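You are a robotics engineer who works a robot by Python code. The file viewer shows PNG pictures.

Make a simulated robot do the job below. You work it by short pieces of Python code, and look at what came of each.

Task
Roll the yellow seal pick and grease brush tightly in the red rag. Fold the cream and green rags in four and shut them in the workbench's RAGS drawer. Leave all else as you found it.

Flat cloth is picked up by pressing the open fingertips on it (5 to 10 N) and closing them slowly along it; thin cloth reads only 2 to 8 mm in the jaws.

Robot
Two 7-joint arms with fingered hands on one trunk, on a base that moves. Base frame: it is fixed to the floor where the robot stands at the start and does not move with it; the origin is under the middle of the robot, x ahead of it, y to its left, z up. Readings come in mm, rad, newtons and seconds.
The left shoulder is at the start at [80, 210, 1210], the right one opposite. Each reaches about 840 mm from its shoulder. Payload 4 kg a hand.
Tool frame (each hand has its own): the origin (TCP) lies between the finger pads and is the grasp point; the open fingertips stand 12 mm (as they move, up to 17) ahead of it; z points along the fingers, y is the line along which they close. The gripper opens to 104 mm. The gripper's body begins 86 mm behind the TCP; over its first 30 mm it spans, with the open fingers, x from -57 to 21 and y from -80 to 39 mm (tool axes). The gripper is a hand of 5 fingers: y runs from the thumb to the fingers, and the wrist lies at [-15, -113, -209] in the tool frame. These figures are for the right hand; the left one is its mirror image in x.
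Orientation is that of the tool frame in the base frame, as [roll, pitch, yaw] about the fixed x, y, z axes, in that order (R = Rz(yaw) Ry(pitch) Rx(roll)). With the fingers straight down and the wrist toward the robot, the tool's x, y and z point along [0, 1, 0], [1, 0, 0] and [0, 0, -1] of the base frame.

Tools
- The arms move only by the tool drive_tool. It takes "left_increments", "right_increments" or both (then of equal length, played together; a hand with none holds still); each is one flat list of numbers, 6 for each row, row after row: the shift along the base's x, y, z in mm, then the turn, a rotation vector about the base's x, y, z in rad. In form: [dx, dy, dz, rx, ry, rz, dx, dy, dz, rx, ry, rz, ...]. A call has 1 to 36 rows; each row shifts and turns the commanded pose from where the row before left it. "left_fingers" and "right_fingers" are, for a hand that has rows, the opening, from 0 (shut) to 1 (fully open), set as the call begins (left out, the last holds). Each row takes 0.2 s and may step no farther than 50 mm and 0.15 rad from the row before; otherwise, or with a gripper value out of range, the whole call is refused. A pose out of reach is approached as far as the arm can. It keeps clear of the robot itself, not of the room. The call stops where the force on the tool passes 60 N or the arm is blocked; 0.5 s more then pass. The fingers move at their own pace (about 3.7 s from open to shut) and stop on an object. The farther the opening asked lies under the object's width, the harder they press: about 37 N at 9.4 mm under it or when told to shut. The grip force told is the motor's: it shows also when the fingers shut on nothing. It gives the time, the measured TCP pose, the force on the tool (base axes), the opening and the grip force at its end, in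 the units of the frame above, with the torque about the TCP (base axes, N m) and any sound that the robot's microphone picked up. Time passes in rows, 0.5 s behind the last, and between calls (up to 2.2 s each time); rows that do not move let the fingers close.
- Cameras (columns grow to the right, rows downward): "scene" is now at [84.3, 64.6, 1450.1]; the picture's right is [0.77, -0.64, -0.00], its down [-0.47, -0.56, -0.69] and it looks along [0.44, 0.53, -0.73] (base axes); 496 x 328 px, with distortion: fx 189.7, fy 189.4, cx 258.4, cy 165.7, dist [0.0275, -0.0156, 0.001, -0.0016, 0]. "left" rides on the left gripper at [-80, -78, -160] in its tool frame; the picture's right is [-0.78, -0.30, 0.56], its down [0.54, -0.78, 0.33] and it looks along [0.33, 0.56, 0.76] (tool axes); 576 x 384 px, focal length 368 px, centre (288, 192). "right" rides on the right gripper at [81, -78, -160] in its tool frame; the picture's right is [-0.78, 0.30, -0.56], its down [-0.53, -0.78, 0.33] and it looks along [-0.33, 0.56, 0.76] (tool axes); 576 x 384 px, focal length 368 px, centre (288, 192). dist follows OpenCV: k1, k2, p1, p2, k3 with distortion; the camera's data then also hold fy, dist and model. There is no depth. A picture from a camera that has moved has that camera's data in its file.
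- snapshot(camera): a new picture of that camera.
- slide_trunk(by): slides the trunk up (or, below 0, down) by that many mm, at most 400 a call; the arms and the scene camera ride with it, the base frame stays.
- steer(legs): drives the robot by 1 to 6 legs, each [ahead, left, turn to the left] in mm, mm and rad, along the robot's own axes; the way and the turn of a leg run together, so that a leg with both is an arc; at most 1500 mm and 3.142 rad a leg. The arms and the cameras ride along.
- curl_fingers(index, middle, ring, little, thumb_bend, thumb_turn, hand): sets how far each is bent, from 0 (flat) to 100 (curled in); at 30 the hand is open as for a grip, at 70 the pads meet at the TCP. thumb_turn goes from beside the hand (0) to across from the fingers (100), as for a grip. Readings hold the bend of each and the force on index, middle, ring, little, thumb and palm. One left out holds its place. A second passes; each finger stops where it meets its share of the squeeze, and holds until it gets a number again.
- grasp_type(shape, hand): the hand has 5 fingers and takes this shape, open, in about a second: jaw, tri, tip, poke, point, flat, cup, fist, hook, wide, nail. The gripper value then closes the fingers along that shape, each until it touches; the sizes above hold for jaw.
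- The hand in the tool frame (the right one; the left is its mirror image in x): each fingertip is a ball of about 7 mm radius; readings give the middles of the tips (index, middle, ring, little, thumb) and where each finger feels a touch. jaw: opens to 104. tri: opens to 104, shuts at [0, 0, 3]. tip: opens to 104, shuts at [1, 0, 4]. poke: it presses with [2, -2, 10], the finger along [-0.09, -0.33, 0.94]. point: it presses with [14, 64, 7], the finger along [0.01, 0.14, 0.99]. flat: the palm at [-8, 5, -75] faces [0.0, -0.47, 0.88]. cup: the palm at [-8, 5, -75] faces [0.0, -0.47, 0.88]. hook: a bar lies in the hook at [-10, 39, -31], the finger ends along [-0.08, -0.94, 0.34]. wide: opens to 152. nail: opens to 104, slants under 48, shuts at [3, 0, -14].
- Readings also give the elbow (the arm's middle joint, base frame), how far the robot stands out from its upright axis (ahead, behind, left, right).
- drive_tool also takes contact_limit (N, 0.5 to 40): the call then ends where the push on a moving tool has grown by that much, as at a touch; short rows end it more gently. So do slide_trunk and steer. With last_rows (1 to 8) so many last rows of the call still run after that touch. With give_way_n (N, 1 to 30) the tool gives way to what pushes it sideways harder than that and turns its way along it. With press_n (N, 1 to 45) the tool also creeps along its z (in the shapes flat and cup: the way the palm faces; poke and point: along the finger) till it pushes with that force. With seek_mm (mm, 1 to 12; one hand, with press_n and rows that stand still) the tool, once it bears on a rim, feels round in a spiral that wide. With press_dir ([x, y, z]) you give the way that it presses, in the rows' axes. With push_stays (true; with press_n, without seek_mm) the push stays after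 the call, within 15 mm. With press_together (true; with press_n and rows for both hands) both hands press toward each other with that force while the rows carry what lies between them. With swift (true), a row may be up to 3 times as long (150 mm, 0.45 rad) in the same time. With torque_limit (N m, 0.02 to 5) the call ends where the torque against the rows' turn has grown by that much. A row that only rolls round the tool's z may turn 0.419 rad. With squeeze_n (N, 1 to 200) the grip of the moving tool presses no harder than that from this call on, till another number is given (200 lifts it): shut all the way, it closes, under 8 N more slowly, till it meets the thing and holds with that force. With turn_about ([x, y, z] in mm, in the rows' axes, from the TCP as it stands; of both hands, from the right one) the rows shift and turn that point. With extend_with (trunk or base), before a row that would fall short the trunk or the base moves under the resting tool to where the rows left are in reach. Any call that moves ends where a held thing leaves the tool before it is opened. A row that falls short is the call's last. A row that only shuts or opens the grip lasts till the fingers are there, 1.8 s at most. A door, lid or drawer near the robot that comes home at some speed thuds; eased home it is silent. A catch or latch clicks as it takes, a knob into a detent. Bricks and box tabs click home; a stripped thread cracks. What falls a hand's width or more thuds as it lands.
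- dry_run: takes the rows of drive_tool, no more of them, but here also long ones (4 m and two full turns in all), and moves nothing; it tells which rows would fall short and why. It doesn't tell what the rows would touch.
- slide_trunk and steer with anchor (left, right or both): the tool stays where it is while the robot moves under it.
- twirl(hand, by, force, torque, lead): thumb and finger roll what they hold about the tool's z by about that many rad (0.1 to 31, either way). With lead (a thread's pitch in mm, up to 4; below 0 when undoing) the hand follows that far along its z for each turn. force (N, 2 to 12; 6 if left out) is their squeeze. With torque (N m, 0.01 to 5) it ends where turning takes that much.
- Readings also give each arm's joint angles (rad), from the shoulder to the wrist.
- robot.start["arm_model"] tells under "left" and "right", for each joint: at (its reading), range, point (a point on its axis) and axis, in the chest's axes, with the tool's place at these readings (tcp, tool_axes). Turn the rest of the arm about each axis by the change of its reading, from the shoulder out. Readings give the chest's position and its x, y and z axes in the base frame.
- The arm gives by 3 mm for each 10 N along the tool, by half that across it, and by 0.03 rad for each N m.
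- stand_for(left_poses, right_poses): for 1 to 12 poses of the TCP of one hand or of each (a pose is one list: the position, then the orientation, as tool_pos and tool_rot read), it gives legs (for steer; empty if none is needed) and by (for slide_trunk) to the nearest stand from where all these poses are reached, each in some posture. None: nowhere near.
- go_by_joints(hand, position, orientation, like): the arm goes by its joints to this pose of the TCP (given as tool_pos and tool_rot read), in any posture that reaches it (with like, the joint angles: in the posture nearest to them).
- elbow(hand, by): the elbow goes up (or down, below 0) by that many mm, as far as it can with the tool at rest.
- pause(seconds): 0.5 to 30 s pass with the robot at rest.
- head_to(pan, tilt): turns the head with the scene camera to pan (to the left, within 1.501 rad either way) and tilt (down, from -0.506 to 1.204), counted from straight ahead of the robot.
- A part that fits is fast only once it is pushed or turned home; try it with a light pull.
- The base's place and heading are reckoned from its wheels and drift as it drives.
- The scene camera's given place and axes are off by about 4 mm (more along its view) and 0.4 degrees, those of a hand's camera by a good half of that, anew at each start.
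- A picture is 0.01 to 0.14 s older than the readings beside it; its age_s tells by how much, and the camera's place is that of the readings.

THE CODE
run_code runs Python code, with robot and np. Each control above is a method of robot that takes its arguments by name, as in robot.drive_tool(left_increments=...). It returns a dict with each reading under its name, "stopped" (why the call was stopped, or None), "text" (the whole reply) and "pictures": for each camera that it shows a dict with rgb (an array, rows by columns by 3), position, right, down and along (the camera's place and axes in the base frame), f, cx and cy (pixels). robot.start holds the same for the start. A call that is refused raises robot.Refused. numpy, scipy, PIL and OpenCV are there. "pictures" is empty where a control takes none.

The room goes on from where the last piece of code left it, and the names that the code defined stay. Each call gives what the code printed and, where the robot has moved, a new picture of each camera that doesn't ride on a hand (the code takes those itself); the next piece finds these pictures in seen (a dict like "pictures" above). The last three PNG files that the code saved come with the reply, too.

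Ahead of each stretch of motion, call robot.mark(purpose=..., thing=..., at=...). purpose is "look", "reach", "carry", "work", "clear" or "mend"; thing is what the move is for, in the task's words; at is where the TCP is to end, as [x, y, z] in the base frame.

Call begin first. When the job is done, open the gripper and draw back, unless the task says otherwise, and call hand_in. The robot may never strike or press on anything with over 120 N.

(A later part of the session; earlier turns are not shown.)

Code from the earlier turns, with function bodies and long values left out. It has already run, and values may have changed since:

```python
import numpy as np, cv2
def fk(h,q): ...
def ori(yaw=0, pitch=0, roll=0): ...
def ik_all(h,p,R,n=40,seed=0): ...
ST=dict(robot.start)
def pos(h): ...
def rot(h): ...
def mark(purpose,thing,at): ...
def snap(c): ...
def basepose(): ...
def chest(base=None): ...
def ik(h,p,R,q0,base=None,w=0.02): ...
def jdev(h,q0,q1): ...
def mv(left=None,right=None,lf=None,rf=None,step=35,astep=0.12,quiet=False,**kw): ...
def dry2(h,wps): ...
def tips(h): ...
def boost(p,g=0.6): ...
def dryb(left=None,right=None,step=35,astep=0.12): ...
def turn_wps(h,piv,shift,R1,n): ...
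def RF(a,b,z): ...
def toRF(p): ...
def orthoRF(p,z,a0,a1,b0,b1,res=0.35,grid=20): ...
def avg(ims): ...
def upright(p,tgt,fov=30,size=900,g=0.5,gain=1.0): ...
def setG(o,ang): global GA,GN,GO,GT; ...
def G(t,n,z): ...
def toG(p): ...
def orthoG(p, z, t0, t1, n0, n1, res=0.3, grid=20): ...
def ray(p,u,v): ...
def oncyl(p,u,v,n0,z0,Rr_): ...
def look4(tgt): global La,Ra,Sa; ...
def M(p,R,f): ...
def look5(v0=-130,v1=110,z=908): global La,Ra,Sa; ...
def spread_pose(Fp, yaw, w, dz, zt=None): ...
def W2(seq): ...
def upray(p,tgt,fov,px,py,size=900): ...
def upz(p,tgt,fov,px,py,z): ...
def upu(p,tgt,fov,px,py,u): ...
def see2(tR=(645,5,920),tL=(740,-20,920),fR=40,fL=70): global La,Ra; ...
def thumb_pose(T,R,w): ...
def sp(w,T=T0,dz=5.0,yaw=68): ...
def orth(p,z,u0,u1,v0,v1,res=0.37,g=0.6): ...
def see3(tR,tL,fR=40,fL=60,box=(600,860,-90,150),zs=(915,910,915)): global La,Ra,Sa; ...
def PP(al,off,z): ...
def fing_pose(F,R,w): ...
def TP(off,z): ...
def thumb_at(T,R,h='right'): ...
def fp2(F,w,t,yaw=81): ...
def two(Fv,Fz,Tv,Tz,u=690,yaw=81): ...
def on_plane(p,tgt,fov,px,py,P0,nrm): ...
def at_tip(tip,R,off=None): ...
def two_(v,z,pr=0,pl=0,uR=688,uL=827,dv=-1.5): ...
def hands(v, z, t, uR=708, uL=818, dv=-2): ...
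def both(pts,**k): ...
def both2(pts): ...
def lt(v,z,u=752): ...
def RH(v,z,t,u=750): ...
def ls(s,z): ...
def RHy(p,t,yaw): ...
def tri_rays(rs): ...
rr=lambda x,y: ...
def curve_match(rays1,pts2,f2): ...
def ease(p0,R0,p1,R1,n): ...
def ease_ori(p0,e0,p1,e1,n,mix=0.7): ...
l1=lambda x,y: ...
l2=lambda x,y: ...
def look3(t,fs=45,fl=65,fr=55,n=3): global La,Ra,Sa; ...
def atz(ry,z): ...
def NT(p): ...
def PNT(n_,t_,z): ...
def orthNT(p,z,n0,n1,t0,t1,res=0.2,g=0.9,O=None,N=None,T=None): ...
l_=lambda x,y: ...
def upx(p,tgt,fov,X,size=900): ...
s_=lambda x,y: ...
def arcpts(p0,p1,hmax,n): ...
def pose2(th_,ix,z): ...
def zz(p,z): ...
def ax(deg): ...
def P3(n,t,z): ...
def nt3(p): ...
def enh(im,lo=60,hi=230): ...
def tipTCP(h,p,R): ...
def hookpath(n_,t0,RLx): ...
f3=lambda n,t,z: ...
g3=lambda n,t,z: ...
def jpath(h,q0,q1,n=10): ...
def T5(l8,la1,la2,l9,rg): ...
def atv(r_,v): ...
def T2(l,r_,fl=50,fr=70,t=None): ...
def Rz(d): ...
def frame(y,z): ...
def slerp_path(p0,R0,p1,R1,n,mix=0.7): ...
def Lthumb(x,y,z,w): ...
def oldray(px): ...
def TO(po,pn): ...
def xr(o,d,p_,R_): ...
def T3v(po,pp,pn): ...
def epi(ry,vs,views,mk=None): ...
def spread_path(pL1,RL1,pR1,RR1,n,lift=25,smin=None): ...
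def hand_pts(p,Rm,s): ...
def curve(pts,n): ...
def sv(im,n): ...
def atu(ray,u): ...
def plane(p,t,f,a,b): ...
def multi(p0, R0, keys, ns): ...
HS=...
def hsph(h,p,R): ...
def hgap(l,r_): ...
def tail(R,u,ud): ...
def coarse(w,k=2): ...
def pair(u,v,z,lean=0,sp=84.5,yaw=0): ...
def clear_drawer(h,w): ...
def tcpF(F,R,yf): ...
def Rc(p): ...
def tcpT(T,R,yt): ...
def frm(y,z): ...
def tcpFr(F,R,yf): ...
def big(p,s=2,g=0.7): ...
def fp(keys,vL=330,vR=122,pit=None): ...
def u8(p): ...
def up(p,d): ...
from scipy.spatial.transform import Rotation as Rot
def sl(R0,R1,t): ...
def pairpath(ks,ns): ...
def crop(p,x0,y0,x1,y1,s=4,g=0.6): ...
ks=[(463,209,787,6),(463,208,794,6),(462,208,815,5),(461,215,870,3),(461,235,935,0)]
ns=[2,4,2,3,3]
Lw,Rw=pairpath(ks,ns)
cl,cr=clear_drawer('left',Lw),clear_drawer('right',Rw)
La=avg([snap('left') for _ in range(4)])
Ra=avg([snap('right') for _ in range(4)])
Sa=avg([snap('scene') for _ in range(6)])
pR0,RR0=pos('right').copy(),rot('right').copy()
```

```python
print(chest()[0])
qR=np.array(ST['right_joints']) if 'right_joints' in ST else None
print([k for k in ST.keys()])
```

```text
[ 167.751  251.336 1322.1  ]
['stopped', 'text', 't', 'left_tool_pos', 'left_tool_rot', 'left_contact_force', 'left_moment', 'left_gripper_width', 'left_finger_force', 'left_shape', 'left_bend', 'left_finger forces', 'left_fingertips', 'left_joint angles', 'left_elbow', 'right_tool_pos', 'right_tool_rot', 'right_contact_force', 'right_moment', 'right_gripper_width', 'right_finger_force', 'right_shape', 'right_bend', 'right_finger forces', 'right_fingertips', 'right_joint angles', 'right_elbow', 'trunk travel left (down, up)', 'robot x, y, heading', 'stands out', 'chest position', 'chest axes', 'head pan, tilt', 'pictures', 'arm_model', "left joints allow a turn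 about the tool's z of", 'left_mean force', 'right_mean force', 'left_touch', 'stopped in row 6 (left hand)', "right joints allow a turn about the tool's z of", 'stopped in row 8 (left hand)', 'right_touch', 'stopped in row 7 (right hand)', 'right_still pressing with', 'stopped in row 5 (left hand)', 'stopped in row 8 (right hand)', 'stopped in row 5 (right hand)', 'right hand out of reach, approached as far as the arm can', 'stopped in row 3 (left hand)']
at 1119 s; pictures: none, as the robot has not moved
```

```python
qR=np.array(ST['right_joint angles']); qL=np.array(ST['left_joint angles'])
print(ST['stands out'],ST['trunk travel left (down, up)'])
def track(h,q,W,base,pr=True):
    out=[]
    for p,R,_ in W:
        q,i=ik(h,p,R,q,base=base); out.append((p.round(),i,q.round(2)))
    return out
for back,dz in ((0,0),(0,-110),(100,0),(100,-110),(160,-110),(160,0)):
  for yaw,pit in ((12,66),(25,55),(0,45)):
    base=(163.5-back,249.5,1322+dz,0)
    Rh=ori(yaw,pit,0); p0=pR0+[-back,0,0]
    W=multi(p0,RR0,[(np.array([min(p0[0],330.),150,925.]),sl(RR0,Rh,0.4)),(np.array([270,130,850.]),sl(RR0,Rh,0.85)),(np.array([312,133,771.]),Rh),(np.array([575,133,771.]),ori(yaw,max(pit,60),0))],[3,3,2,4])
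    o=track('right',qR,W,base)
    print(back,dz,yaw,pit,'maxerr',max(i['err'] for _,i,_ in o),'minmarg',min(i['marg'] for _,i,_ in o),'grip',o[7][2],o[7][1]['wr'],o[7][1]['elb'],'end',o[-1][2])
```

```text
[400.0, 270.0, 430.0, 480.0] [-697.0, 143.0]
0 0 12 66 maxerr 58.7 minmarg 0.0 grip [ 1.87  0.22 -2.49  0.03  2.86 -2.01 -3.  ] [217. -77. 735.] [ 211.  -33. 1032.] end [ 1.63 -0.18 -0.95  0.42  2.23 -1.49 -2.99]
0 0 25 55 maxerr 51.6 minmarg 0.0 grip [ 1.87  0.23 -2.54  0.03  2.86 -2.   -3.  ] [215. -82. 736.] [ 211.  -36. 1033.] end [ 1.87  0.1  -2.04  0.5   2.86 -1.32 -2.93]
0 0 0 45 maxerr 62.2 minmarg 0.0 grip [ 1.87  0.22 -2.47  0.03  2.86 -1.96 -2.92] [217. -80. 735.] [ 210.  -34. 1032.] end [ 1.57 -0.41 -0.55  0.63  2.05 -1.38 -3.  ]
0 -110 12 66 maxerr 61.6 minmarg 0.0 grip [ 1.87  0.42 -2.57  0.53  2.82 -2.01 -3.  ] [291. -91. 660.] [195. -90. 945.] end [ 1.26 -0.56 -0.4   1.21  1.93 -1.34 -2.6 ]
0 -110 25 55 maxerr 49.6 minmarg 0.0 grip [ 1.87  0.44 -2.57  0.53  2.8  -2.01 -2.87] [289. -97. 662.] [194. -93. 947.] end [ 1.87  0.43 -2.27  1.09  2.86 -1.06 -2.62]
0 -110 0 45 maxerr 59.2 minmarg 0.0 grip [-1.7   0.93 -2.57  1.23  1.66 -2.01  3.  ] [ 78. 188. 802.] [ 224.  289. 1045.] end [ 0.7   0.53 -2.57  1.23 -1.15 -1.82  2.32]
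100 0 12 66 maxerr 35.6 minmarg 0.0 grip [ 1.87  0.1  -2.12  0.03  2.86 -1.94 -3.  ] [140. -12. 725.] [ 118.    7. 1024.] end [ 1.87 -0.18 -1.57  0.62  2.58 -1.01 -3.  ]
100 0 25 55 maxerr 29.0 minmarg 0.0 grip [ 1.87  0.11 -2.17  0.03  2.86 -1.91 -3.  ] [137. -20. 726.] [ 117.    2. 1025.] end [ 0.14  0.24 -0.1   0.3   2.64 -1.23 -2.87]
100 0 0 45 maxerr 43.1 minmarg 0.0 grip [ 1.87  0.09 -2.09  0.03  2.86 -1.87 -3.  ] [141.  -9. 725.] [ 119.   10. 1024.] end [ 1.87 -0.34 -1.23  0.62  2.34 -1.03 -3.  ]
100 -110 12 66 maxerr 41.1 minmarg 0.0 grip [ 1.87  0.23 -2.29  0.39  2.86 -2.01 -3.  ] [209. -42. 640.] [108. -34. 923.] end [ 1.58 -0.39 -0.94  1.03  2.06 -1.1  -2.66]
100 -110 25 55 maxerr 31.6 minmarg 0.0 grip [ 1.87  0.75 -2.57  1.2   2.86 -1.26 -2.58] [256. -99. 775.] [  72. -164. 1003.] end [ 1.87  0.21 -2.1   1.1   2.86 -0.76 -2.73]
100 -110 0 45 maxerr 39.1 minmarg 0.0 grip [-0.61  1.05 -2.57  1.77  0.83 -2.01  3.  ] [128. 207. 905.] [ 373.  184. 1079.] end [ 0.76  0.62 -2.34  1.15 -1.29 -1.41  2.39]
160 -110 12 66 maxerr 33.4 minmarg 0.0 grip [ 1.87  0.06 -2.    0.28  2.86 -2.01 -3.  ] [157.  18. 628.] [ 61.  20. 913.] end [ 1.87 -0.24 -1.56  0.94  2.43 -0.85 -2.8 ]
160 -110 25 55 maxerr 22.2 minmarg 0.0 grip [ 1.87  0.86 -2.57  1.58  2.86 -0.63 -2.42] [214. -61. 853.] [   5. -186. 1029.] end [ 1.87 -0.18 -1.57  1.07  2.09 -0.76 -2.42]
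160 -110 0 45 maxerr 25.8 minmarg 0.0 grip [ 0.53  0.62 -2.57  1.71 -0.59 -2.01  2.09] [121. 193. 883.] [244. -65. 978.] end [ 0.58  0.66 -2.16  0.99 -1.23 -1.3   2.46]
160 0 12 66 maxerr 29.6 minmarg 0.0 grip [ 1.1  -0.3  -0.07  0.51  1.93 -1.71 -2.95] [ 83.  69. 752.] [  36.  136. 1042.] end [ 1.87 -0.26 -1.57  0.8   2.56 -0.67 -3.  ]
160 0 25 55 maxerr 30.7 minmarg 0.0 grip [ 1.87  0.08 -2.06  0.14  2.86 -1.77 -3.  ] [115.   5. 728.] [  60.   14. 1023.] end [ 1.87 -0.22 -1.57  0.87  2.28 -0.62 -2.76]
160 0 0 45 maxerr 34.5 minmarg 0.0 grip [ 1.87  0.63 -2.57  1.26  2.86 -0.49 -2.28] [217. -39. 886.] [  20. -140. 1090.] end [ 1.87 -0.33 -1.47  0.81  2.52 -0.63 -3.  ]
at 1119 s; pictures: none, as the robot has not moved
```

```python
def sols(h,p,R,base=None,n=30):
    c,C=chest(base); o=ik_all(h,C.T@(np.array(p,float)-c),C.T@R,n=n); out=[]
    for m,q,e in o:
        if all(np.abs(q-x[1]).max()>0.5 for x in out): out.append((m,q,(C@e+c).round()))
    return out
for p,R in (((312,133,771),ori(12,66,0)),((575,133,771),ori(12,66,0))):
    print(p)
    for m,q,e in sols('right',p,R)[:5]: print('  ',round(m,2),q.round(2),e)
# leaning, yaw 92
def leanR(yaw,phi):
    return Rot.from_rotvec([0,-np.radians(phi),0]).as_matrix()@ori(yaw,0,0)
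print(leanR(92,50)[:,2])
for back,dz in ((0,0),(0,-110),(120,-110),(120,0)):
  for yaw in (92,70,50):
    for ph0 in (15,35):
        base=(163.5-back,249.5,1322+dz,0); p0=pR0+[-back,0,0]
        W=multi(p0,RR0,[(np.array([min(p0[0],330.),80,925.]),sl(RR0,leanR(yaw,ph0),0.5)),(np.array([300,25,860.]),leanR(yaw,ph0)),(np.array([332,20,800.]),leanR(yaw,ph0)),(np.array([598,20,780.]),leanR(yaw,58))],[3,2,2,4])
        o=track('right',qR,W,base)
        print(back,dz,yaw,ph0,'maxerr',max(i['err'] for _,i,_ in o),'minmarg',min(i['marg'] for _,i,_ in o),'grip',o[6][2],o[6][1]['wr'],o[6][1]['elb'],'end',o[-1][2])
```

```text
(312, 133, 771)
   0.05 [ 0.06 -0.38 -0.31  0.2  -0.01  1.96 -0.12] [ 117.   42. 1050.]
   0.03 [-0.1  -0.34 -0.84  0.2   0.64  1.98 -0.19] [ 135.   14. 1043.]
   0.0 [-0.17 -0.31 -1.18  0.2  -2.11 -2.01  2.92] [ 152.    5. 1038.]
(575, 133, 771)
   0.38 [-0.97 -0.03  0.59  0.41  0.17  1.41 -0.05] [ 221.   25. 1022.]
   0.38 [-0.42 -0.03  0.12  0.41  0.09  1.41 -0.03] [ 219.   31. 1022.]
   0.38 [ 0.12 -0.03 -0.35  0.41  0.02  1.41 -0.02] [ 218.   36. 1022.]
   0.38 [ 1.14 -0.08 -1.05  0.41 -0.31  1.42  0.05] [ 216.   62. 1023.]
   0.38 [ 1.16  0.13 -2.08  0.41  0.73  1.46 -0.15] [ 248.  -11. 1025.]
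[ 0.766  0.    -0.643]
0 0 92 15 maxerr 14.0 minmarg 0.0 grip [ 1.87  1.08 -2.57  1.7   1.68 -0.79 -1.97] [ 358. -104. 1006.] [ 155. -218. 1196.] end [ 1.87  0.54 -2.15  1.25  1.96 -0.61 -3.  ]
0 0 92 35 maxerr 24.8 minmarg 0.0 grip [ 1.87  1.1  -2.57  1.62  1.93 -0.82 -2.42] [ 353. -128.  993.] [ 155. -220. 1199.] end [ 1.87  0.54 -2.15  1.25  1.96 -0.61 -3.  ]
0 0 70 15 maxerr 20.6 minmarg 0.0 grip [ 1.87  1.09 -2.57  1.67  1.8  -0.72 -1.77] [ 356. -115. 1001.] [ 155. -220. 1199.] end [ 1.87  0.5  -2.09  1.11  2.28 -0.75 -3.  ]
0 0 70 35 maxerr 30.9 minmarg 0.0 grip [ 1.87  1.08 -2.57  1.49  2.22 -0.88 -2.43] [ 347. -154.  970.] [ 156. -217. 1194.] end [ 1.87  0.5  -2.09  1.11  2.28 -0.75 -3.  ]
0 0 50 15 maxerr 26.7 minmarg 0.0 grip [ 1.87  1.1  -2.57  1.68  1.76 -0.65 -1.43] [ 356. -114. 1004.] [ 155. -220. 1200.] end [ 1.54 -0.15 -0.63  0.95  1.54 -1.31 -3.  ]
0 0 50 35 maxerr 36.8 minmarg 0.0 grip [ 1.87  1.03 -2.57  1.34  2.44 -0.98 -2.41] [ 337. -177.  943.] [ 157. -212. 1182.] end [ 1.54 -0.15 -0.63  0.95  1.54 -1.31 -3.  ]
0 -110 92 15 maxerr 7.9 minmarg 0.0 grip [ 1.87  1.46 -2.57  2.13  1.71 -0.61 -1.8 ] [ 332.  -94. 1012.] [ 147. -244. 1195.] end [ 1.82  0.87 -2.28  1.64  2.21 -0.39 -2.93]
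0 -110 92 35 maxerr 19.1 minmarg 0.0 grip [ 1.87  1.48 -2.57  2.11  1.86 -0.6  -2.12] [ 332. -103. 1010.] [ 147. -245. 1201.] end [ 1.82  0.88 -2.28  1.64  2.22 -0.38 -2.93]
0 -110 70 15 maxerr 14.7 minmarg 0.0 grip [ 1.87  1.47 -2.57  2.13  1.73 -0.53 -1.49] [ 332.  -97. 1012.] [ 147. -244. 1198.] end [ 1.87  0.83 -2.3   1.58  2.59 -0.43 -3.  ]
0 -110 70 35 maxerr 25.5 minmarg 0.0 grip [ 1.87  1.49 -2.57  2.07  2.03 -0.55 -1.97] [ 332. -114. 1005.] [ 147. -245. 1203.] end [ 1.87  0.83 -2.3   1.58  2.59 -0.43 -3.  ]
0 -110 50 15 maxerr 20.5 minmarg 0.0 grip [ 1.87  1.47 -2.57  2.17  1.49 -0.46 -0.95] [ 331.  -88. 1019.] [ 147. -244. 1199.] end [ 1.87  0.8  -2.3   1.49  2.86 -0.54 -3.  ]
0 -110 50 35 maxerr 31.4 minmarg 0.0 grip [ 1.87  1.49 -2.57  2.09  1.98 -0.47 -1.61] [ 331. -110. 1008.] [ 147. -245. 1204.] end [ 1.87  0.8  -2.3   1.49  2.86 -0.54 -3.  ]
120 -110 92 15 maxerr 0.0 minmarg 0.12 grip [ 1.61  1.37 -2.36  1.97  1.79 -0.55 -1.67] [ 296.  -93. 1007.] [ 100. -257. 1165.] end [ 1.36  0.71 -1.76  1.31  1.93 -0.53 -2.65]
120 -110 92 35 maxerr 1.2 minmarg 0.0 grip [ 1.82  1.36 -2.57  2.02  2.1  -0.23 -2.41] [228. -93. 982.] [  43. -246. 1164.] end [ 1.35  0.75 -1.81  1.31  2.03 -0.49 -2.69]
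120 -110 70 15 maxerr 0.0 minmarg 0.03 grip [ 1.69  1.4  -2.51  2.03  1.83 -0.22 -1.5 ] [254. -92. 996.] [  79. -256. 1177.] end [ 1.49  0.52 -1.7   1.26  2.17 -0.57 -2.76]
120 -110 70 35 maxerr 7.6 minmarg 0.0 grip [ 1.87  1.33 -2.57  1.98  2.51 -0.24 -2.53] [ 223. -102.  972.] [  29. -240. 1156.] end [ 1.48  0.55 -1.74  1.26  2.25 -0.54 -2.8 ]
120 -110 50 15 maxerr 2.6 minmarg 0.0 grip [ 1.87  1.32 -2.57  2.08  0.98 -0.12 -0.55] [223. -78. 988.] [  29. -239. 1152.] end [ 1.35  0.77 -2.11  1.21  0.56  0.54 -0.49]
120 -110 50 35 maxerr 13.6 minmarg 0.0 grip [ 1.87  1.32 -2.57  1.98 -0.44  0.18  0.72] [ 223. -101.  972.] [  29. -239. 1154.] end [ 1.34  0.78 -2.12  1.21  0.6   0.55 -0.52]
120 0 92 15 maxerr 0.9 minmarg 0.0 grip [ 1.65  1.04 -2.44  1.63  1.73 -0.56 -1.9 ] [ 296.  -93. 1007.] [  92. -226. 1184.] end [ 0.95  0.33 -0.89  0.87  1.6  -0.83 -3.  ]
120 0 92 35 maxerr 5.8 minmarg 0.0 grip [ 1.87  1.02 -2.57  1.63  2.05 -0.41 -2.57] [242. -99. 986.] [  38. -209. 1177.] end [ 0.95  0.33 -0.89  0.87  1.6  -0.83 -3.  ]
120 0 70 15 maxerr 1.6 minmarg 0.0 grip [ 1.77  1.05 -2.56  1.66  1.93 -0.3  -1.87] [254. -92. 996.] [  62. -222. 1187.] end [ 0.53  0.24 -0.15  0.77  1.63 -0.96 -3.  ]
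120 0 70 35 maxerr 11.9 minmarg 0.0 grip [ 1.87  1.01 -2.57  1.55  2.47 -0.46 -2.67] [ 238. -116.  970.] [  39. -208. 1175.] end [ 0.52  0.24 -0.15  0.77  1.63 -0.96 -3.  ]
120 0 50 15 maxerr 7.4 minmarg 0.0 grip [ 1.87  1.01 -2.57  1.68  1.76 -0.24 -1.49] [245. -87. 994.] [  38. -209. 1176.] end [ 0.09  0.25  0.56  0.65  1.68 -1.07 -3.  ]
120 0 50 35 maxerr 17.9 minmarg 0.0 grip [ 1.87  0.99 -2.57  1.49  2.69 -0.5  -2.6 ] [ 236. -125.  958.] [  39. -206. 1171.] end [ 0.09  0.25  0.57  0.65  1.68 -1.07 -3.  ]
at 1119 s; pictures: none, as the robot has not moved
```

```python
Rh=ori(14,50,0); zt=Rh[:,2]
H0=np.array([311,133,771.5])
for p in (H0-40*zt,H0,H0+[260,0,0]):
    print(p.round())
    for m,q,e in sols('right',p,Rh,n=40)[:6]: print('  ',round(m,2),q.round(2),e)
```

```text
[281. 126. 797.]
   0.43 [-0.72 -0.68 -0.6   0.97  0.9   1.58 -0.51] [ 101. -101. 1098.]
   0.34 [ 0.6  -0.78  0.4   0.97 -1.1   1.67  0.33] [  65.  172. 1121.]
   0.32 [-0.24 -0.83 -0.25  0.97  0.18  1.4  -0.21] [  19.  -21. 1133.]
   0.31 [-0.89 -0.6  -0.71  0.97 -1.99 -1.69  2.56] [ 142. -110. 1082.]
   0.21 [ 0.7  -0.75  0.47  0.97  1.9  -1.74 -2.79] [  85.  186. 1114.]
   0.0 [ 1.77  0.36  2.25  0.97  1.75  2.01 -0.62] [ 237.  -80. 1046.]
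[311. 133. 772.]
   0.51 [-0.62 -0.61 -0.51  0.87  0.79  1.5  -0.43] [  99.  -76. 1086.]
   0.45 [-0.25 -0.71 -0.27  0.87  0.22  1.38 -0.21] [  44.  -16. 1106.]
   0.44 [ 0.49 -0.71  0.25  0.87 -0.93  1.54  0.24] [  63.  144. 1107.]
   0.37 [-0.82 -0.54 -0.63  0.87 -2.07 -1.6   2.63] [ 140.  -91. 1072.]
   0.26 [-1.08 -0.44 -0.73  0.87  1.41  1.75 -0.56] [ 191.  -91. 1056.]
   0.19 [ 0.85 -0.63  0.48  0.87  1.71 -1.76 -2.82] [ 127.  188. 1089.]
[571. 133. 772.]
   0.88 [-0.21 -0.27  0.    0.96 -0.04  0.83  0.03] [ 147.   19. 1038.]
   0.86 [-0.73 -0.29  0.22  0.96  0.36  0.85 -0.16] [ 164.  -27. 1040.]
   0.85 [ 0.47 -0.3  -0.28  0.96 -0.58  0.89  0.27] [ 147.   84. 1041.]
   0.33 [ 1.22 -0.41 -0.45  0.96  1.92 -1.11 -2.67] [ 190.  164. 1054.]
   0.25 [-1.42 -0.37  0.43  0.96 -2.2  -1.    2.75] [ 218.  -83. 1048.]
at 1119 s; pictures: none, as the robot has not moved
```

```python
c_,C_=chest()
def jposes(h,q0,q1,n):
    out=[]
    for s in np.linspace(0,1,n+1)[1:]:
        a,b,pts=fk(h,q0+(q1-q0)*s); out.append((C_@a+c_,C_@b,1))
    return out
def clr(h,w,du=-6):
    m=[]
    for p,R,_ in w:
        X=hsph(h,p,R); rr_=HS[:,3]
        def dbox(lo,hi): return (np.linalg.norm(np.maximum(0,np.maximum(np.array(lo)-X,X-np.array(hi))),axis=1)-rr_).min()
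        m.append(round(min(dbox((341,-120,700),(620,390,852)),dbox((570,-250,856),(1200,2000,900)))))
    return m
for P,R in (((275,110,860),ori(20,42,0)),((281,126,797),Rh),((290,90,900),ori(25,40,0))):
    for seed in ([-0.72,-0.68,-0.6,0.97,0.9,1.58,-0.51],[-0.1,-0.5,-1.0,1.2,0.8,1.3,-0.5]):
        q1,i=ik('right',P,R,np.array(seed),w=0.05); print(P,q1.round(2),i)
        print(clr('right',jposes('right',qR,q1,12)),jdev('right',qR,q1))
jpath('right',qR,q1)
```

```text
(275, 110, 860) [-0.97 -0.96 -0.5   1.45  0.94  1.36 -0.69] {'err': 0.0, 'rerr': 0.001, 'marg': 0.19, 'elb': array([ 108., -177., 1164.]), 'wr': array([ 69.,  19., 939.])}
[113, 162, 213, 232, 214, 192, 174, 155, 89, 56, 41, 41] (np.float64(343.0), np.float64(0.0), np.float64(860.0))
(275, 110, 860) [-0.79 -1.03 -0.41  1.45  0.73  1.24 -0.57] {'err': 0.0, 'rerr': 0.001, 'marg': 0.12, 'elb': array([  63., -156., 1184.]), 'wr': array([ 69.,  19., 939.])}
[112, 160, 194, 219, 213, 188, 162, 137, 73, 36, 28, 41] (np.float64(325.0), np.float64(0.0), np.float64(860.0))
(281, 126, 797) [-0.71 -0.68 -0.6   0.97  0.9   1.58 -0.51] {'err': 0.0, 'rerr': 0.0, 'marg': 0.43, 'elb': array([ 101., -101., 1098.]), 'wr': array([ 58.,  55., 845.])}
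[96, 123, 134, 144, 142, 128, 91, 67, 2, -16, -9, 28] (np.float64(297.0), np.float64(0.0), np.float64(797.0))
(281, 126, 797) [-0.59 -0.73 -0.51  0.97  0.71  1.51 -0.45] {'err': 0.0, 'rerr': 0.0, 'marg': 0.42, 'elb': array([  74.,  -86., 1109.]), 'wr': array([ 58.,  55., 845.])}
[97, 113, 122, 129, 124, 104, 84, 54, -5, -17, -16, 28] (np.float64(288.0), np.float64(0.0), np.float64(797.0))
(290, 90, 900) [-1.17 -1.11 -0.43  1.68  1.    1.31 -0.73] {'err': 0.0, 'rerr': 0.001, 'marg': 0.04, 'elb': array([ 145., -219., 1204.]), 'wr': array([ 95., -17., 987.])}
[121, 181, 245, 251, 238, 224, 215, 190, 136, 95, 70, 60] (np.float64(372.0), np.float64(2.0), np.float64(898.0))
(290, 90, 900) [-1.07 -1.15 -0.38  1.68  0.88  1.23 -0.67] {'err': 0.1, 'rerr': 0.002, 'marg': 0.0, 'elb': array([ 115., -211., 1216.]), 'wr': array([ 95., -17., 987.])}
[121, 179, 241, 251, 237, 219, 206, 182, 122, 86, 64, 60] (np.float64(360.0), np.float64(3.0), np.float64(897.0))
0.0 [418. 233. 936.] z [-0.    0.02 -1.  ] elb [ 322. -158. 1108.] wr [ 438.  117. 1143.]
0.1 [ 427.  356. 1003.] z [ 0.06  0.39 -0.92] elb [ 333. -101. 1071.] wr [ 434.  170. 1153.]
0.2 [ 417.  441. 1081.] z [ 0.06  0.68 -0.73] elb [ 319.  -46. 1043.] wr [ 416.  215. 1158.]
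0.3 [ 405.  488. 1143.] z [ 0.06  0.85 -0.52] elb [ 284.   -2. 1026.] wr [ 388.  250. 1154.]
0.4 [ 396.  505. 1171.] z [ 0.1   0.93 -0.35] elb [ 234.   22. 1022.] wr [ 349.  274. 1140.]
0.5 [ 386.  502. 1155.] z [ 0.17  0.94 -0.29] elb [ 178.   23. 1029.] wr [ 300.  283. 1116.]
0.6 [ 366.  478. 1102.] z [ 0.25  0.9  -0.35] elb [ 127.   -1. 1048.] wr [ 244.  274. 1085.]
0.7 [ 333.  425. 1027.] z [ 0.32  0.81 -0.49] elb [  91.  -45. 1078.] wr [ 184.  240. 1050.]
0.8 [297. 337. 954.] z [ 0.37  0.66 -0.65] elb [  75. -100. 1117.] wr [ 131.  178. 1018.]
0.9 [277. 219. 906.] z [ 0.45  0.46 -0.76] elb [  84. -159. 1164.] wr [ 98.  90. 995.]
1.0 [290.  90. 900.] z [ 0.58  0.27 -0.77] elb [ 115. -211. 1216.] wr [ 95. -17. 987.]
at 1119 s; pictures: none, as the robot has not moved
```

```python
for back,dz in ((150,0),(150,-110),(220,-110),(220,-200)):
    base=(163.5-back,249.5,1322+dz,0)
    for yaw,pit in ((14,50),(30,50)):
        Rh=ori(yaw,pit,0); zt=Rh[:,2]
        print('back',back,'dz',dz,yaw,pit)
        for p in (H0-40*zt,H0,H0+[260,0,0]):
            q1,i=ik('right',p,Rh,np.array([0.9,0.3,-1.5,1.4,0.0,0.8,0.3]),base=base,w=0.03)
            print('   ',p.round(),q1.round(2),i['err'],i['marg'],i['elb'],i['wr'])
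```

```text
back 150 dz 0 14 50
    [281. 126. 797.] [ 1.87  0.07 -2.57  0.03  0.26  1.97  0.07] 20.7 0.0 [  74.    6. 1024.] [ 92.   5. 724.]
    [311. 133. 772.] [ 1.87  0.02 -2.57  0.03  0.35  1.84  0.03] 15.5 0.0 [  79.   22. 1022.] [101.  36. 723.]
    [571. 133. 772.] [ 0.54  0.26 -1.14  0.58  0.46  0.79 -0.07] 0.0 0.55 [ 147.  -11. 1030.] [348.  62. 819.]
back 150 dz 0 30 50
    [284. 118. 797.] [ 1.87  0.3  -2.57  0.36  0.04  1.75  0.19] 17.0 0.0 [  55.  -56. 1040.] [127. -55. 748.]
    [311. 133. 772.] [ 1.87  0.27 -2.57  0.42  0.06  1.57  0.17] 12.6 0.0 [  57.  -50. 1037.] [143. -32. 750.]
    [571. 133. 772.] [ 0.57  0.41 -1.31  0.44  0.2   0.9   0.29] 0.0 0.4 [ 182.  -39. 1045.] [376.   3. 819.]
back 150 dz -110 14 50
    [281. 126. 797.] [ 1.87  1.08 -2.57  1.93 -0.81  0.25  1.51] 32.7 0.0 [   6. -217. 1083.] [212. -51. 942.]
    [311. 133. 772.] [ 0.15 -0.82 -0.07  1.58 -0.48  0.79  0.28] 0.0 0.33 [-134.   72. 1021.] [ 88.  62. 819.]
    [571. 133. 772.] [ 0.97 -0.08 -0.96  1.23 -0.68  0.4   0.56] 0.0 0.9 [ 63.  59. 914.] [348.  62. 819.]
back 150 dz -110 30 50
    [284. 118. 797.] [ 1.87  0.99 -2.57  1.62 -0.27  0.79  0.78] 23.3 0.0 [   9. -206. 1062.] [213. -96. 871.]
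    [311. 133. 772.] [ 0.   -0.73  0.13  1.57 -0.83  0.92  0.66] 0.0 0.42 [-119.   43. 1001.] [116.   4. 819.]
    [571. 133. 772.] [ 1.25  0.43 -1.78  1.14 -0.    0.47  0.42] 0.0 0.61 [118. -90. 941.] [376.   3. 819.]
back 220 dz -110 14 50
    [281. 126. 797.] [ 0.15 -0.76 -0.07  1.69 -0.58  0.65  0.41] 0.0 0.39 [-193.   72. 1008.] [ 58.  55. 845.]
    [311. 133. 772.] [ 0.25 -0.64 -0.13  1.56 -0.65  0.66  0.43] 0.0 0.51 [-163.   85.  982.] [ 88.  62. 819.]
    [571. 133. 772.] [ 0.62  0.29 -1.02  0.99  0.33  0.36 -0.06] 0.0 0.96 [ 77. -18. 921.] [348.  62. 819.]
back 220 dz -110 30 50
    [284. 118. 797.] [ 0.32 -0.62  0.11  1.66 -1.21  1.03  0.98] 0.0 0.53 [-154.  102.  979.] [ 90. -12. 845.]
    [311. 133. 772.] [ 0.42 -0.52 -0.01  1.53 -1.25  1.01  0.93] 0.0 0.63 [-127.  108.  962.] [116.   4. 819.]
    [571. 133. 772.] [ 0.77  0.54 -1.41  0.87  0.09  0.52  0.45] 0.0 0.83 [120. -80. 952.] [376.   3. 819.]
back 220 dz -200 14 50
    [281. 126. 797.] [-0.01 -0.9  -0.06  2.04 -0.49  0.41  0.4 ] 0.0 0.25 [-222.   35.  951.] [ 58.  55. 845.]
    [311. 133. 772.] [ 0.03 -0.76 -0.1   1.92 -0.56  0.39  0.44] 0.0 0.39 [-195.   45.  918.] [ 88.  62. 819.]
    [571. 133. 772.] [ 0.75  0.23 -1.02  1.35 -0.01  0.04  0.2 ] 0.0 1.12 [ 57. -12. 827.] [348.  62. 819.]
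back 220 dz -200 30 50
    [284. 118. 797.] [ 0.51 -0.72  0.06  2.   -1.44  1.09  1.28] 0.0 0.43 [-159.  144.  909.] [ 90. -12. 844.]
    [311. 133. 772.] [ 0.53 -0.64 -0.05  1.89 -1.47  1.01  1.23] 0.0 0.51 [-143.  137.  893.] [116.   3. 819.]
    [571. 133. 772.] [ 0.98  0.64 -1.57  1.24  0.11  0.25  0.54] 0.0 0.89 [ 110. -121.  882.] [376.   3. 819.]
at 1119 s; pictures: none, as the robot has not moved
```

```python
pL0,RL0=pos('left').copy(),rot('left').copy()
res=[]
import itertools,time
t0=time.time()
for h,back,dz,vv,yaw in itertools.product(('right','left'),(110,170),(0,-110),(0,1),(90,115)):
    base=(163.5-back,249.5,1322+dz,0)
    if h=='right': v=(30,240)[vv]; y=yaw; p0=pR0+[-back,0,0]; R0=RR0; q=qR
    else: v=(330,245)[vv]; y=-yaw; p0=pL0+[-back,0,0]; R0=RL0; q=qL
    W=multi(p0,R0,[(np.array([300,v,890.]),leanR(y,25)),(np.array([332,v,800.]),leanR(y,35)),(np.array([594,v,790.]),leanR(y,58))],[2,2,4])
    o=track(h,q,W,base)
    print(h,back,dz,v,y,'err',max(i['err'] for _,i,_ in o),'marg',min(i['marg'] for _,i,_ in o),'st',o[3][2],o[3][1]['wr'],'end',o[-1][2])
print(time.time()-t0)
```

```text
right 110 0 30 90 err 4.8 marg 0.0 st [ 1.87  1.01 -2.57  1.64  2.   -0.45 -2.49] [253. -95. 987.] end [ 1.14  0.29 -1.11  0.96  1.66 -0.81 -3.  ]
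right 110 0 30 115 err 0.0 marg 0.0 st [ 1.81  1.01 -2.57  1.74  1.4  -0.47 -2.22] [ 263.  -67. 1007.] end [ 1.18  0.63 -1.74  1.07  1.74 -0.52 -2.88]
right 110 0 240 90 err 5.0 marg 0.0 st [ 0.8   0.78 -2.57  1.73 -0.4  -0.67  0.48] [242. 144. 996.] end [ 0.62  0.31 -1.35  1.   -1.01  0.15  0.07]
right 110 0 240 115 err 0.0 marg 0.06 st [ 1.    0.7  -2.5   1.74  0.1  -0.59 -0.51] [ 262.  143. 1007.] end [ 0.49  0.75 -1.91  1.07  0.06 -0.17 -0.61]
right 110 -110 30 90 err 1.4 marg 0.0 st [ 1.87  1.32 -2.57  2.05  1.91 -0.27 -2.23] [233. -85. 983.] end [ 1.41  0.77 -1.89  1.4   2.04 -0.43 -2.65]
right 110 -110 30 115 err 0.0 marg 0.07 st [ 1.68  1.37 -2.49  2.1   1.37 -0.42 -1.88] [ 262.  -67. 1007.] end [ 1.24  0.98 -1.94  1.46  1.63 -0.43 -2.35]
right 110 -110 240 90 err 0.1 marg 0.0 st [ 0.84  0.95 -2.57  2.1  -0.39 -0.85  0.46] [225. 127. 980.] end [ 0.7   0.86 -2.02  1.44 -0.59 -0.31  0.37]
right 110 -110 240 115 err 0.0 marg 0.22 st [ 0.92  0.85 -2.34  2.1   0.26 -0.88 -0.51] [ 262.  143. 1007.] end [ 0.59  0.98 -1.95  1.46  0.35 -0.42 -0.74]
right 170 0 30 90 err 0.9 marg 0.0 st [ 1.77  0.94 -2.49  1.59  2.02 -0.35 -2.49] [224. -83. 980.] end [ 0.62  0.42 -0.58  0.73  1.61 -0.82 -3.  ]
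right 170 0 30 115 err 0.0 marg 0.03 st [ 1.61  0.96 -2.39  1.63  1.46 -0.53 -2.17] [ 262.  -67. 1007.] end [ 0.85  0.66 -1.42  0.81  1.81 -0.59 -2.97]
right 170 0 240 90 err 0.0 marg 0.07 st [ 1.28  0.59 -2.5   1.63 -0.14 -0.37 -0.23] [224. 126. 980.] end [ 0.32  0.54 -1.31  0.75 -0.21  0.19 -0.45]
right 170 0 240 115 err 0.0 marg 0.3 st [ 1.01  0.64 -2.27  1.64  0.46 -0.6  -0.97] [ 262.  143. 1007.] end [ 0.27  0.87 -1.91  0.81  0.65 -0.02 -0.98]
right 170 -110 30 90 err 0.0 marg 0.08 st [ 1.71  1.26 -2.43  1.96  1.81 -0.28 -2.01] [224. -83. 980.] end [ 1.14  0.74 -1.62  1.19  2.01 -0.51 -2.63]
right 170 -110 30 115 err 0.0 marg 0.18 st [ 1.62  1.21 -2.26  1.97  1.42 -0.64 -1.89] [ 262.  -67. 1007.] end [ 1.03  0.93 -1.72  1.23  1.69 -0.54 -2.45]
right 170 -110 240 90 err 0.0 marg 0.2 st [ 1.17  0.75 -2.37  2.01  0.06 -0.66 -0.27] [224. 126. 980.] end [ 0.59  0.79 -1.73  1.23 -0.   -0.14 -0.32]
right 170 -110 240 115 err 0.0 marg 0.35 st [ 0.9   0.84 -2.12  1.98  0.54 -0.85 -0.79] [ 262.  143. 1007.] end [ 0.46  1.02 -1.84  1.23  0.73 -0.32 -1.07]
left 110 0 330 -90 err 9.5 marg 0.0 st [ 1.46  0.79 -2.57  1.75  0.69 -0.39 -0.97] [ 283.  443. 1002.] end [ 0.92  0.53 -1.85  1.04 -0.06  0.2  -0.59]
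left 110 0 330 -115 err 2.5 marg 0.0 st [ 1.32  0.81 -2.57  1.79  0.49 -0.51 -1.03] [ 277.  424. 1012.] end [ 0.71  0.81 -2.05  1.13  0.44 -0.06 -1.02]
left 110 0 245 -90 err 3.1 marg 0.0 st [ 0.71  0.77 -2.57  1.71 -0.5  -0.72  0.61] [234. 347. 990.] end [ 0.43  0.73 -2.04  0.98 -1.45 -0.38  1.33]
left 110 0 245 -115 err 0.0 marg 0.11 st [ 0.93  0.67 -2.46  1.72  0.08 -0.61 -0.48] [ 263.  341. 1007.] end [ 0.43  0.74 -1.88  1.05  0.03 -0.19 -0.58]
left 110 -110 330 -90 err 5.0 marg 0.0 st [ 1.41  1.   -2.57  2.16  0.21 -0.54 -0.36] [253. 441. 996.] end [ 1.02  0.8  -2.01  1.48 -0.08 -0.09 -0.32]
left 110 -110 330 -115 err 0.0 marg 0.07 st [ 1.36  0.96 -2.49  2.17  0.44 -0.72 -0.89] [ 263.  427. 1007.] end [ 0.83  1.   -2.01  1.51  0.62 -0.32 -1.1 ]
left 110 -110 245 -90 err 0.0 marg 0.03 st [ 0.88  0.86 -2.53  2.08 -0.34 -0.85  0.33] [224. 358. 980.] end [ 0.66  0.84 -1.98  1.42 -0.55 -0.32  0.32]
left 110 -110 245 -115 err 0.0 marg 0.26 st [ 0.87  0.81 -2.3   2.08  0.26 -0.91 -0.51] [ 263.  342. 1007.] end [ 0.54  0.96 -1.92  1.44  0.34 -0.44 -0.73]
left 170 0 330 -90 err 0.3 marg 0.0 st [ 1.48  0.74 -2.57  1.67  0.2  -0.21 -0.58] [226. 444. 981.] end [ 0.58  0.67 -1.72  0.79  0.2   0.28 -0.63]
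left 170 0 330 -115 err 0.0 marg 0.18 st [ 1.3   0.74 -2.39  1.69  0.7  -0.52 -1.3 ] [ 263.  427. 1007.] end [ 0.42  0.99 -2.18  0.88  0.94  0.12 -1.12]
left 170 0 245 -90 err 0.0 marg 0.1 st [ 1.2   0.56 -2.46  1.61 -0.19 -0.4  -0.15] [224. 358. 980.] end [ 0.24  0.52 -1.2   0.72 -0.28  0.18 -0.43]
left 170 0 245 -115 err 0.0 marg 0.34 st [ 0.96  0.6  -2.23  1.62  0.43 -0.61 -0.95] [ 262.  342. 1007.] end [ 0.22  0.86 -1.86  0.79  0.61 -0.04 -0.95]
left 170 -110 330 -90 err 0.0 marg 0.11 st [ 1.5   0.88 -2.46  2.05  0.35 -0.48 -0.63] [224. 444. 980.] end [ 0.79  0.89 -1.88  1.27  0.38 -0.01 -0.64]
left 170 -110 330 -115 err 0.0 marg 0.31 st [ 1.32  0.85 -2.23  2.04  0.74 -0.82 -1.2 ] [ 262.  427. 1007.] end [ 0.7   0.95 -1.78  1.29  1.09 -0.36 -1.63]
left 170 -110 245 -90 err 0.0 marg 0.23 st [ 1.1   0.71 -2.33  1.99  0.03 -0.7  -0.23] [224. 358. 980.] end [ 0.54  0.78 -1.7   1.21 -0.05 -0.16 -0.28]
left 170 -110 245 -115 err 0.0 marg 0.41 st [ 0.87  0.77 -2.08  1.96  0.51 -0.9  -0.81] [ 262.  342. 1007.] end [ 0.43  0.99 -1.78  1.21  0.71 -0.35 -1.09]
4.7710113525390625
at 1119 s; pictures: none, as the robot has not moved
```

```python
Lw=multi(pL0,RL0,[(np.array([506,330,958.]),ori(-86,0.6,0)),(np.array([500,425,985.]),ori(-80,0.6,0))],[4,4])
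print(clr('left',Lw),[round(hgap(a[:2],(pR0,RR0))) for a in Lw]); dryb(left=Lw)
mark('clear','cream rag',Lw[-1][0])
r=mv(left=Lw)
La=avg([snap('left') for _ in range(5)])
Sa=avg([snap('scene') for _ in range(6)])
sv(orth(La,772,360,580,150,370,0.3,0.8),'a.png')
sv(big(La),'b.png')
sv(orth(Sa,772,360,580,150,370,0.3,0.8),'c.png')
```

```text
[59, 62, 65, 69, 74, 79, 85, 92] [14, 15, 15, 25, 34, 50, 69, 90]
8 ['every row is in reach']
left p [499.9 425.  985.2] z [ 0.   -0.02 -1.  ] y [ 0.17 -0.99  0.02] F [ 0.7  1.3 -1.2] w 30.0 gf 0.1 ff [0.0, 0.0, 0.1, 0.0, 0.0, 0.0] elb [ 240.  692. 1129.] q [ 1.51  0.86 -1.72  2.    1.39 -1.34 -0.94]
  > left joints allow a turn about the tool's z of: [3.142, -2.269]
at 1121 s; pictures: scene, a.png, b.png, c.png
```

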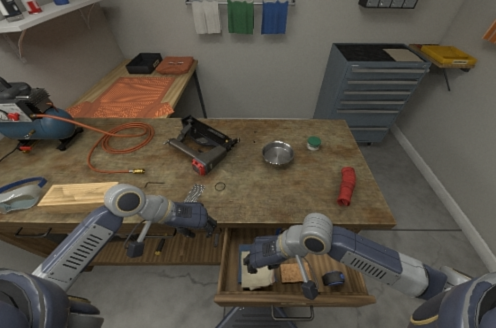

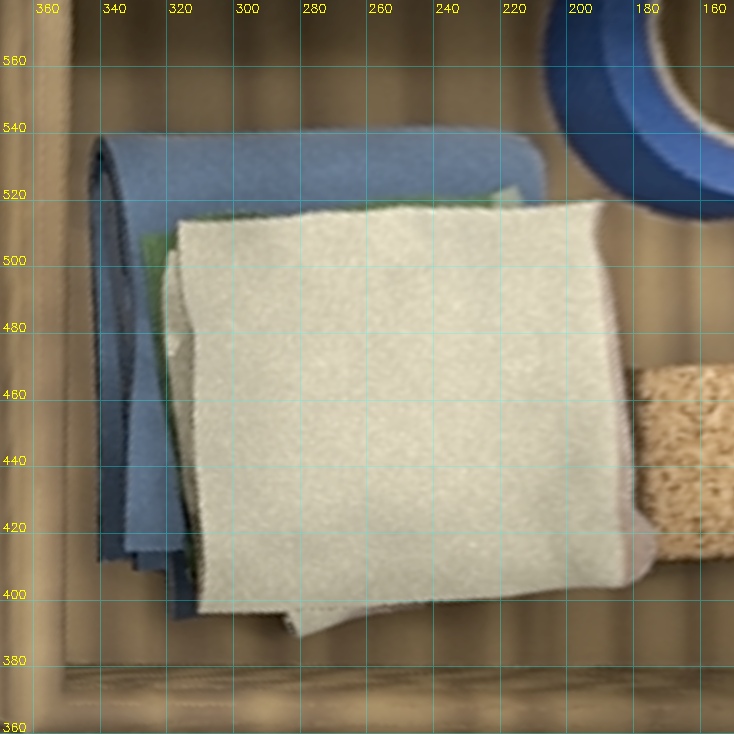

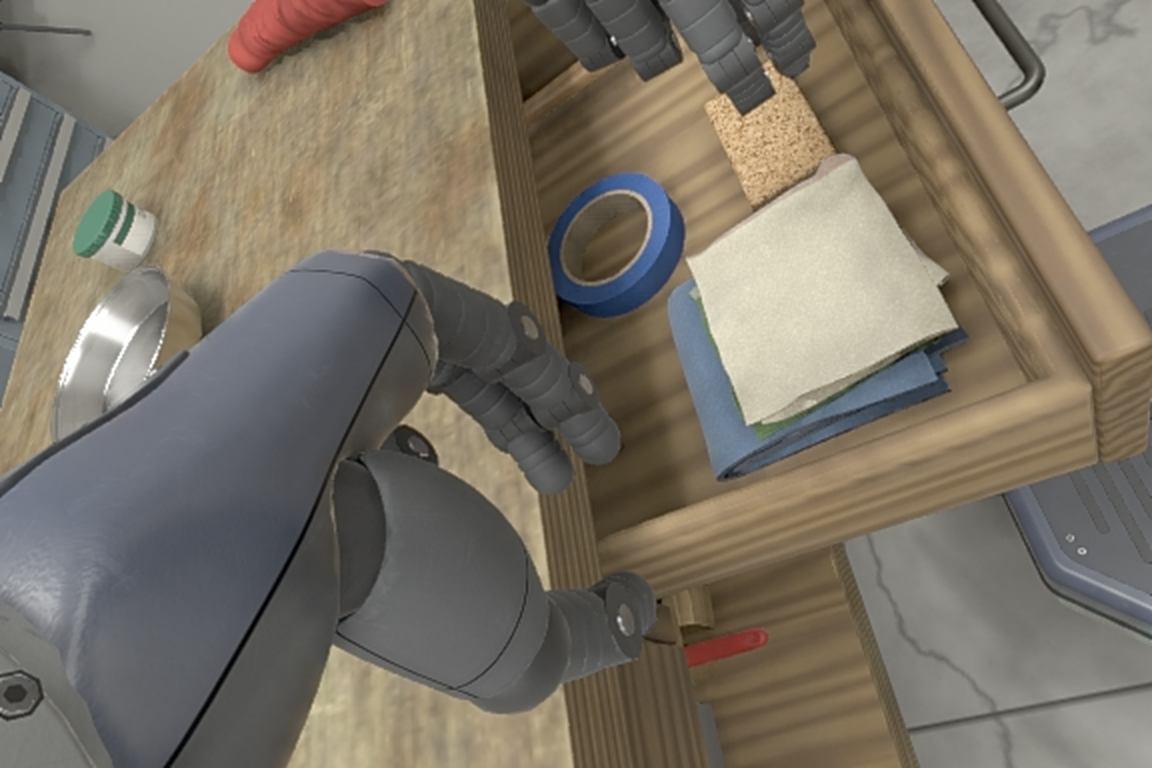

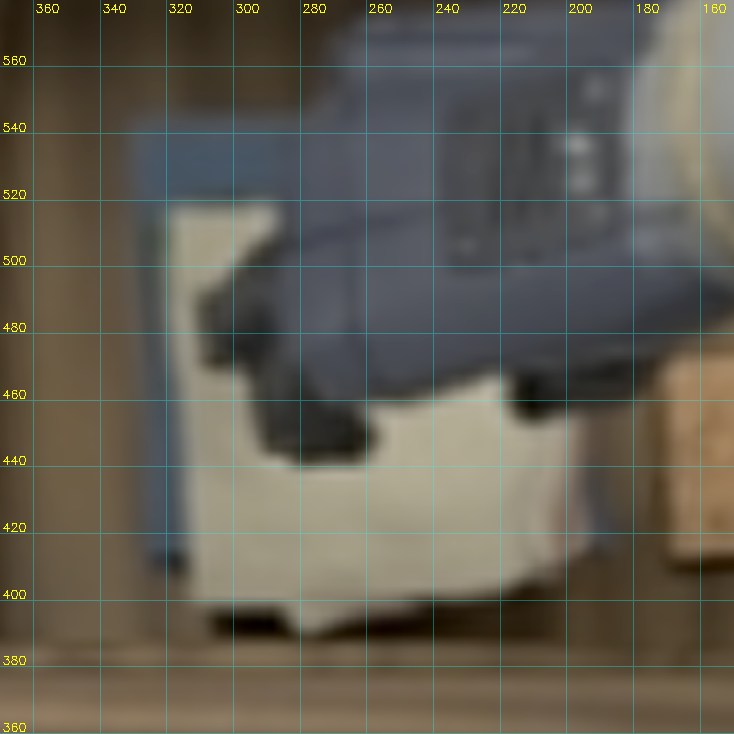

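```python
Ra=avg([snap('right') for _ in range(5)])
ims=[]
for z in (770,785,800):
    a=np.array(orth(La,z,380,540,160,330,0.45,0.8)); b=np.array(orth(Ra,z,380,540,160,330,0.45,0.6))
    ims.append(np.vstack([a,b]))
sv(np.hstack(ims),'a.png')
sv(crop(Ra,110,200,320,384,5,0.8),'b.png')
sv(crop(La,320,60,500,250,5,1.0),'c.png')
print(La['position'],Ra['position'])
```

```text
[ 406.651  490.736 1144.2  ] [ 342.776  151.779 1094.4  ]
at 1121 s; pictures: a.png, b.png, c.png
```

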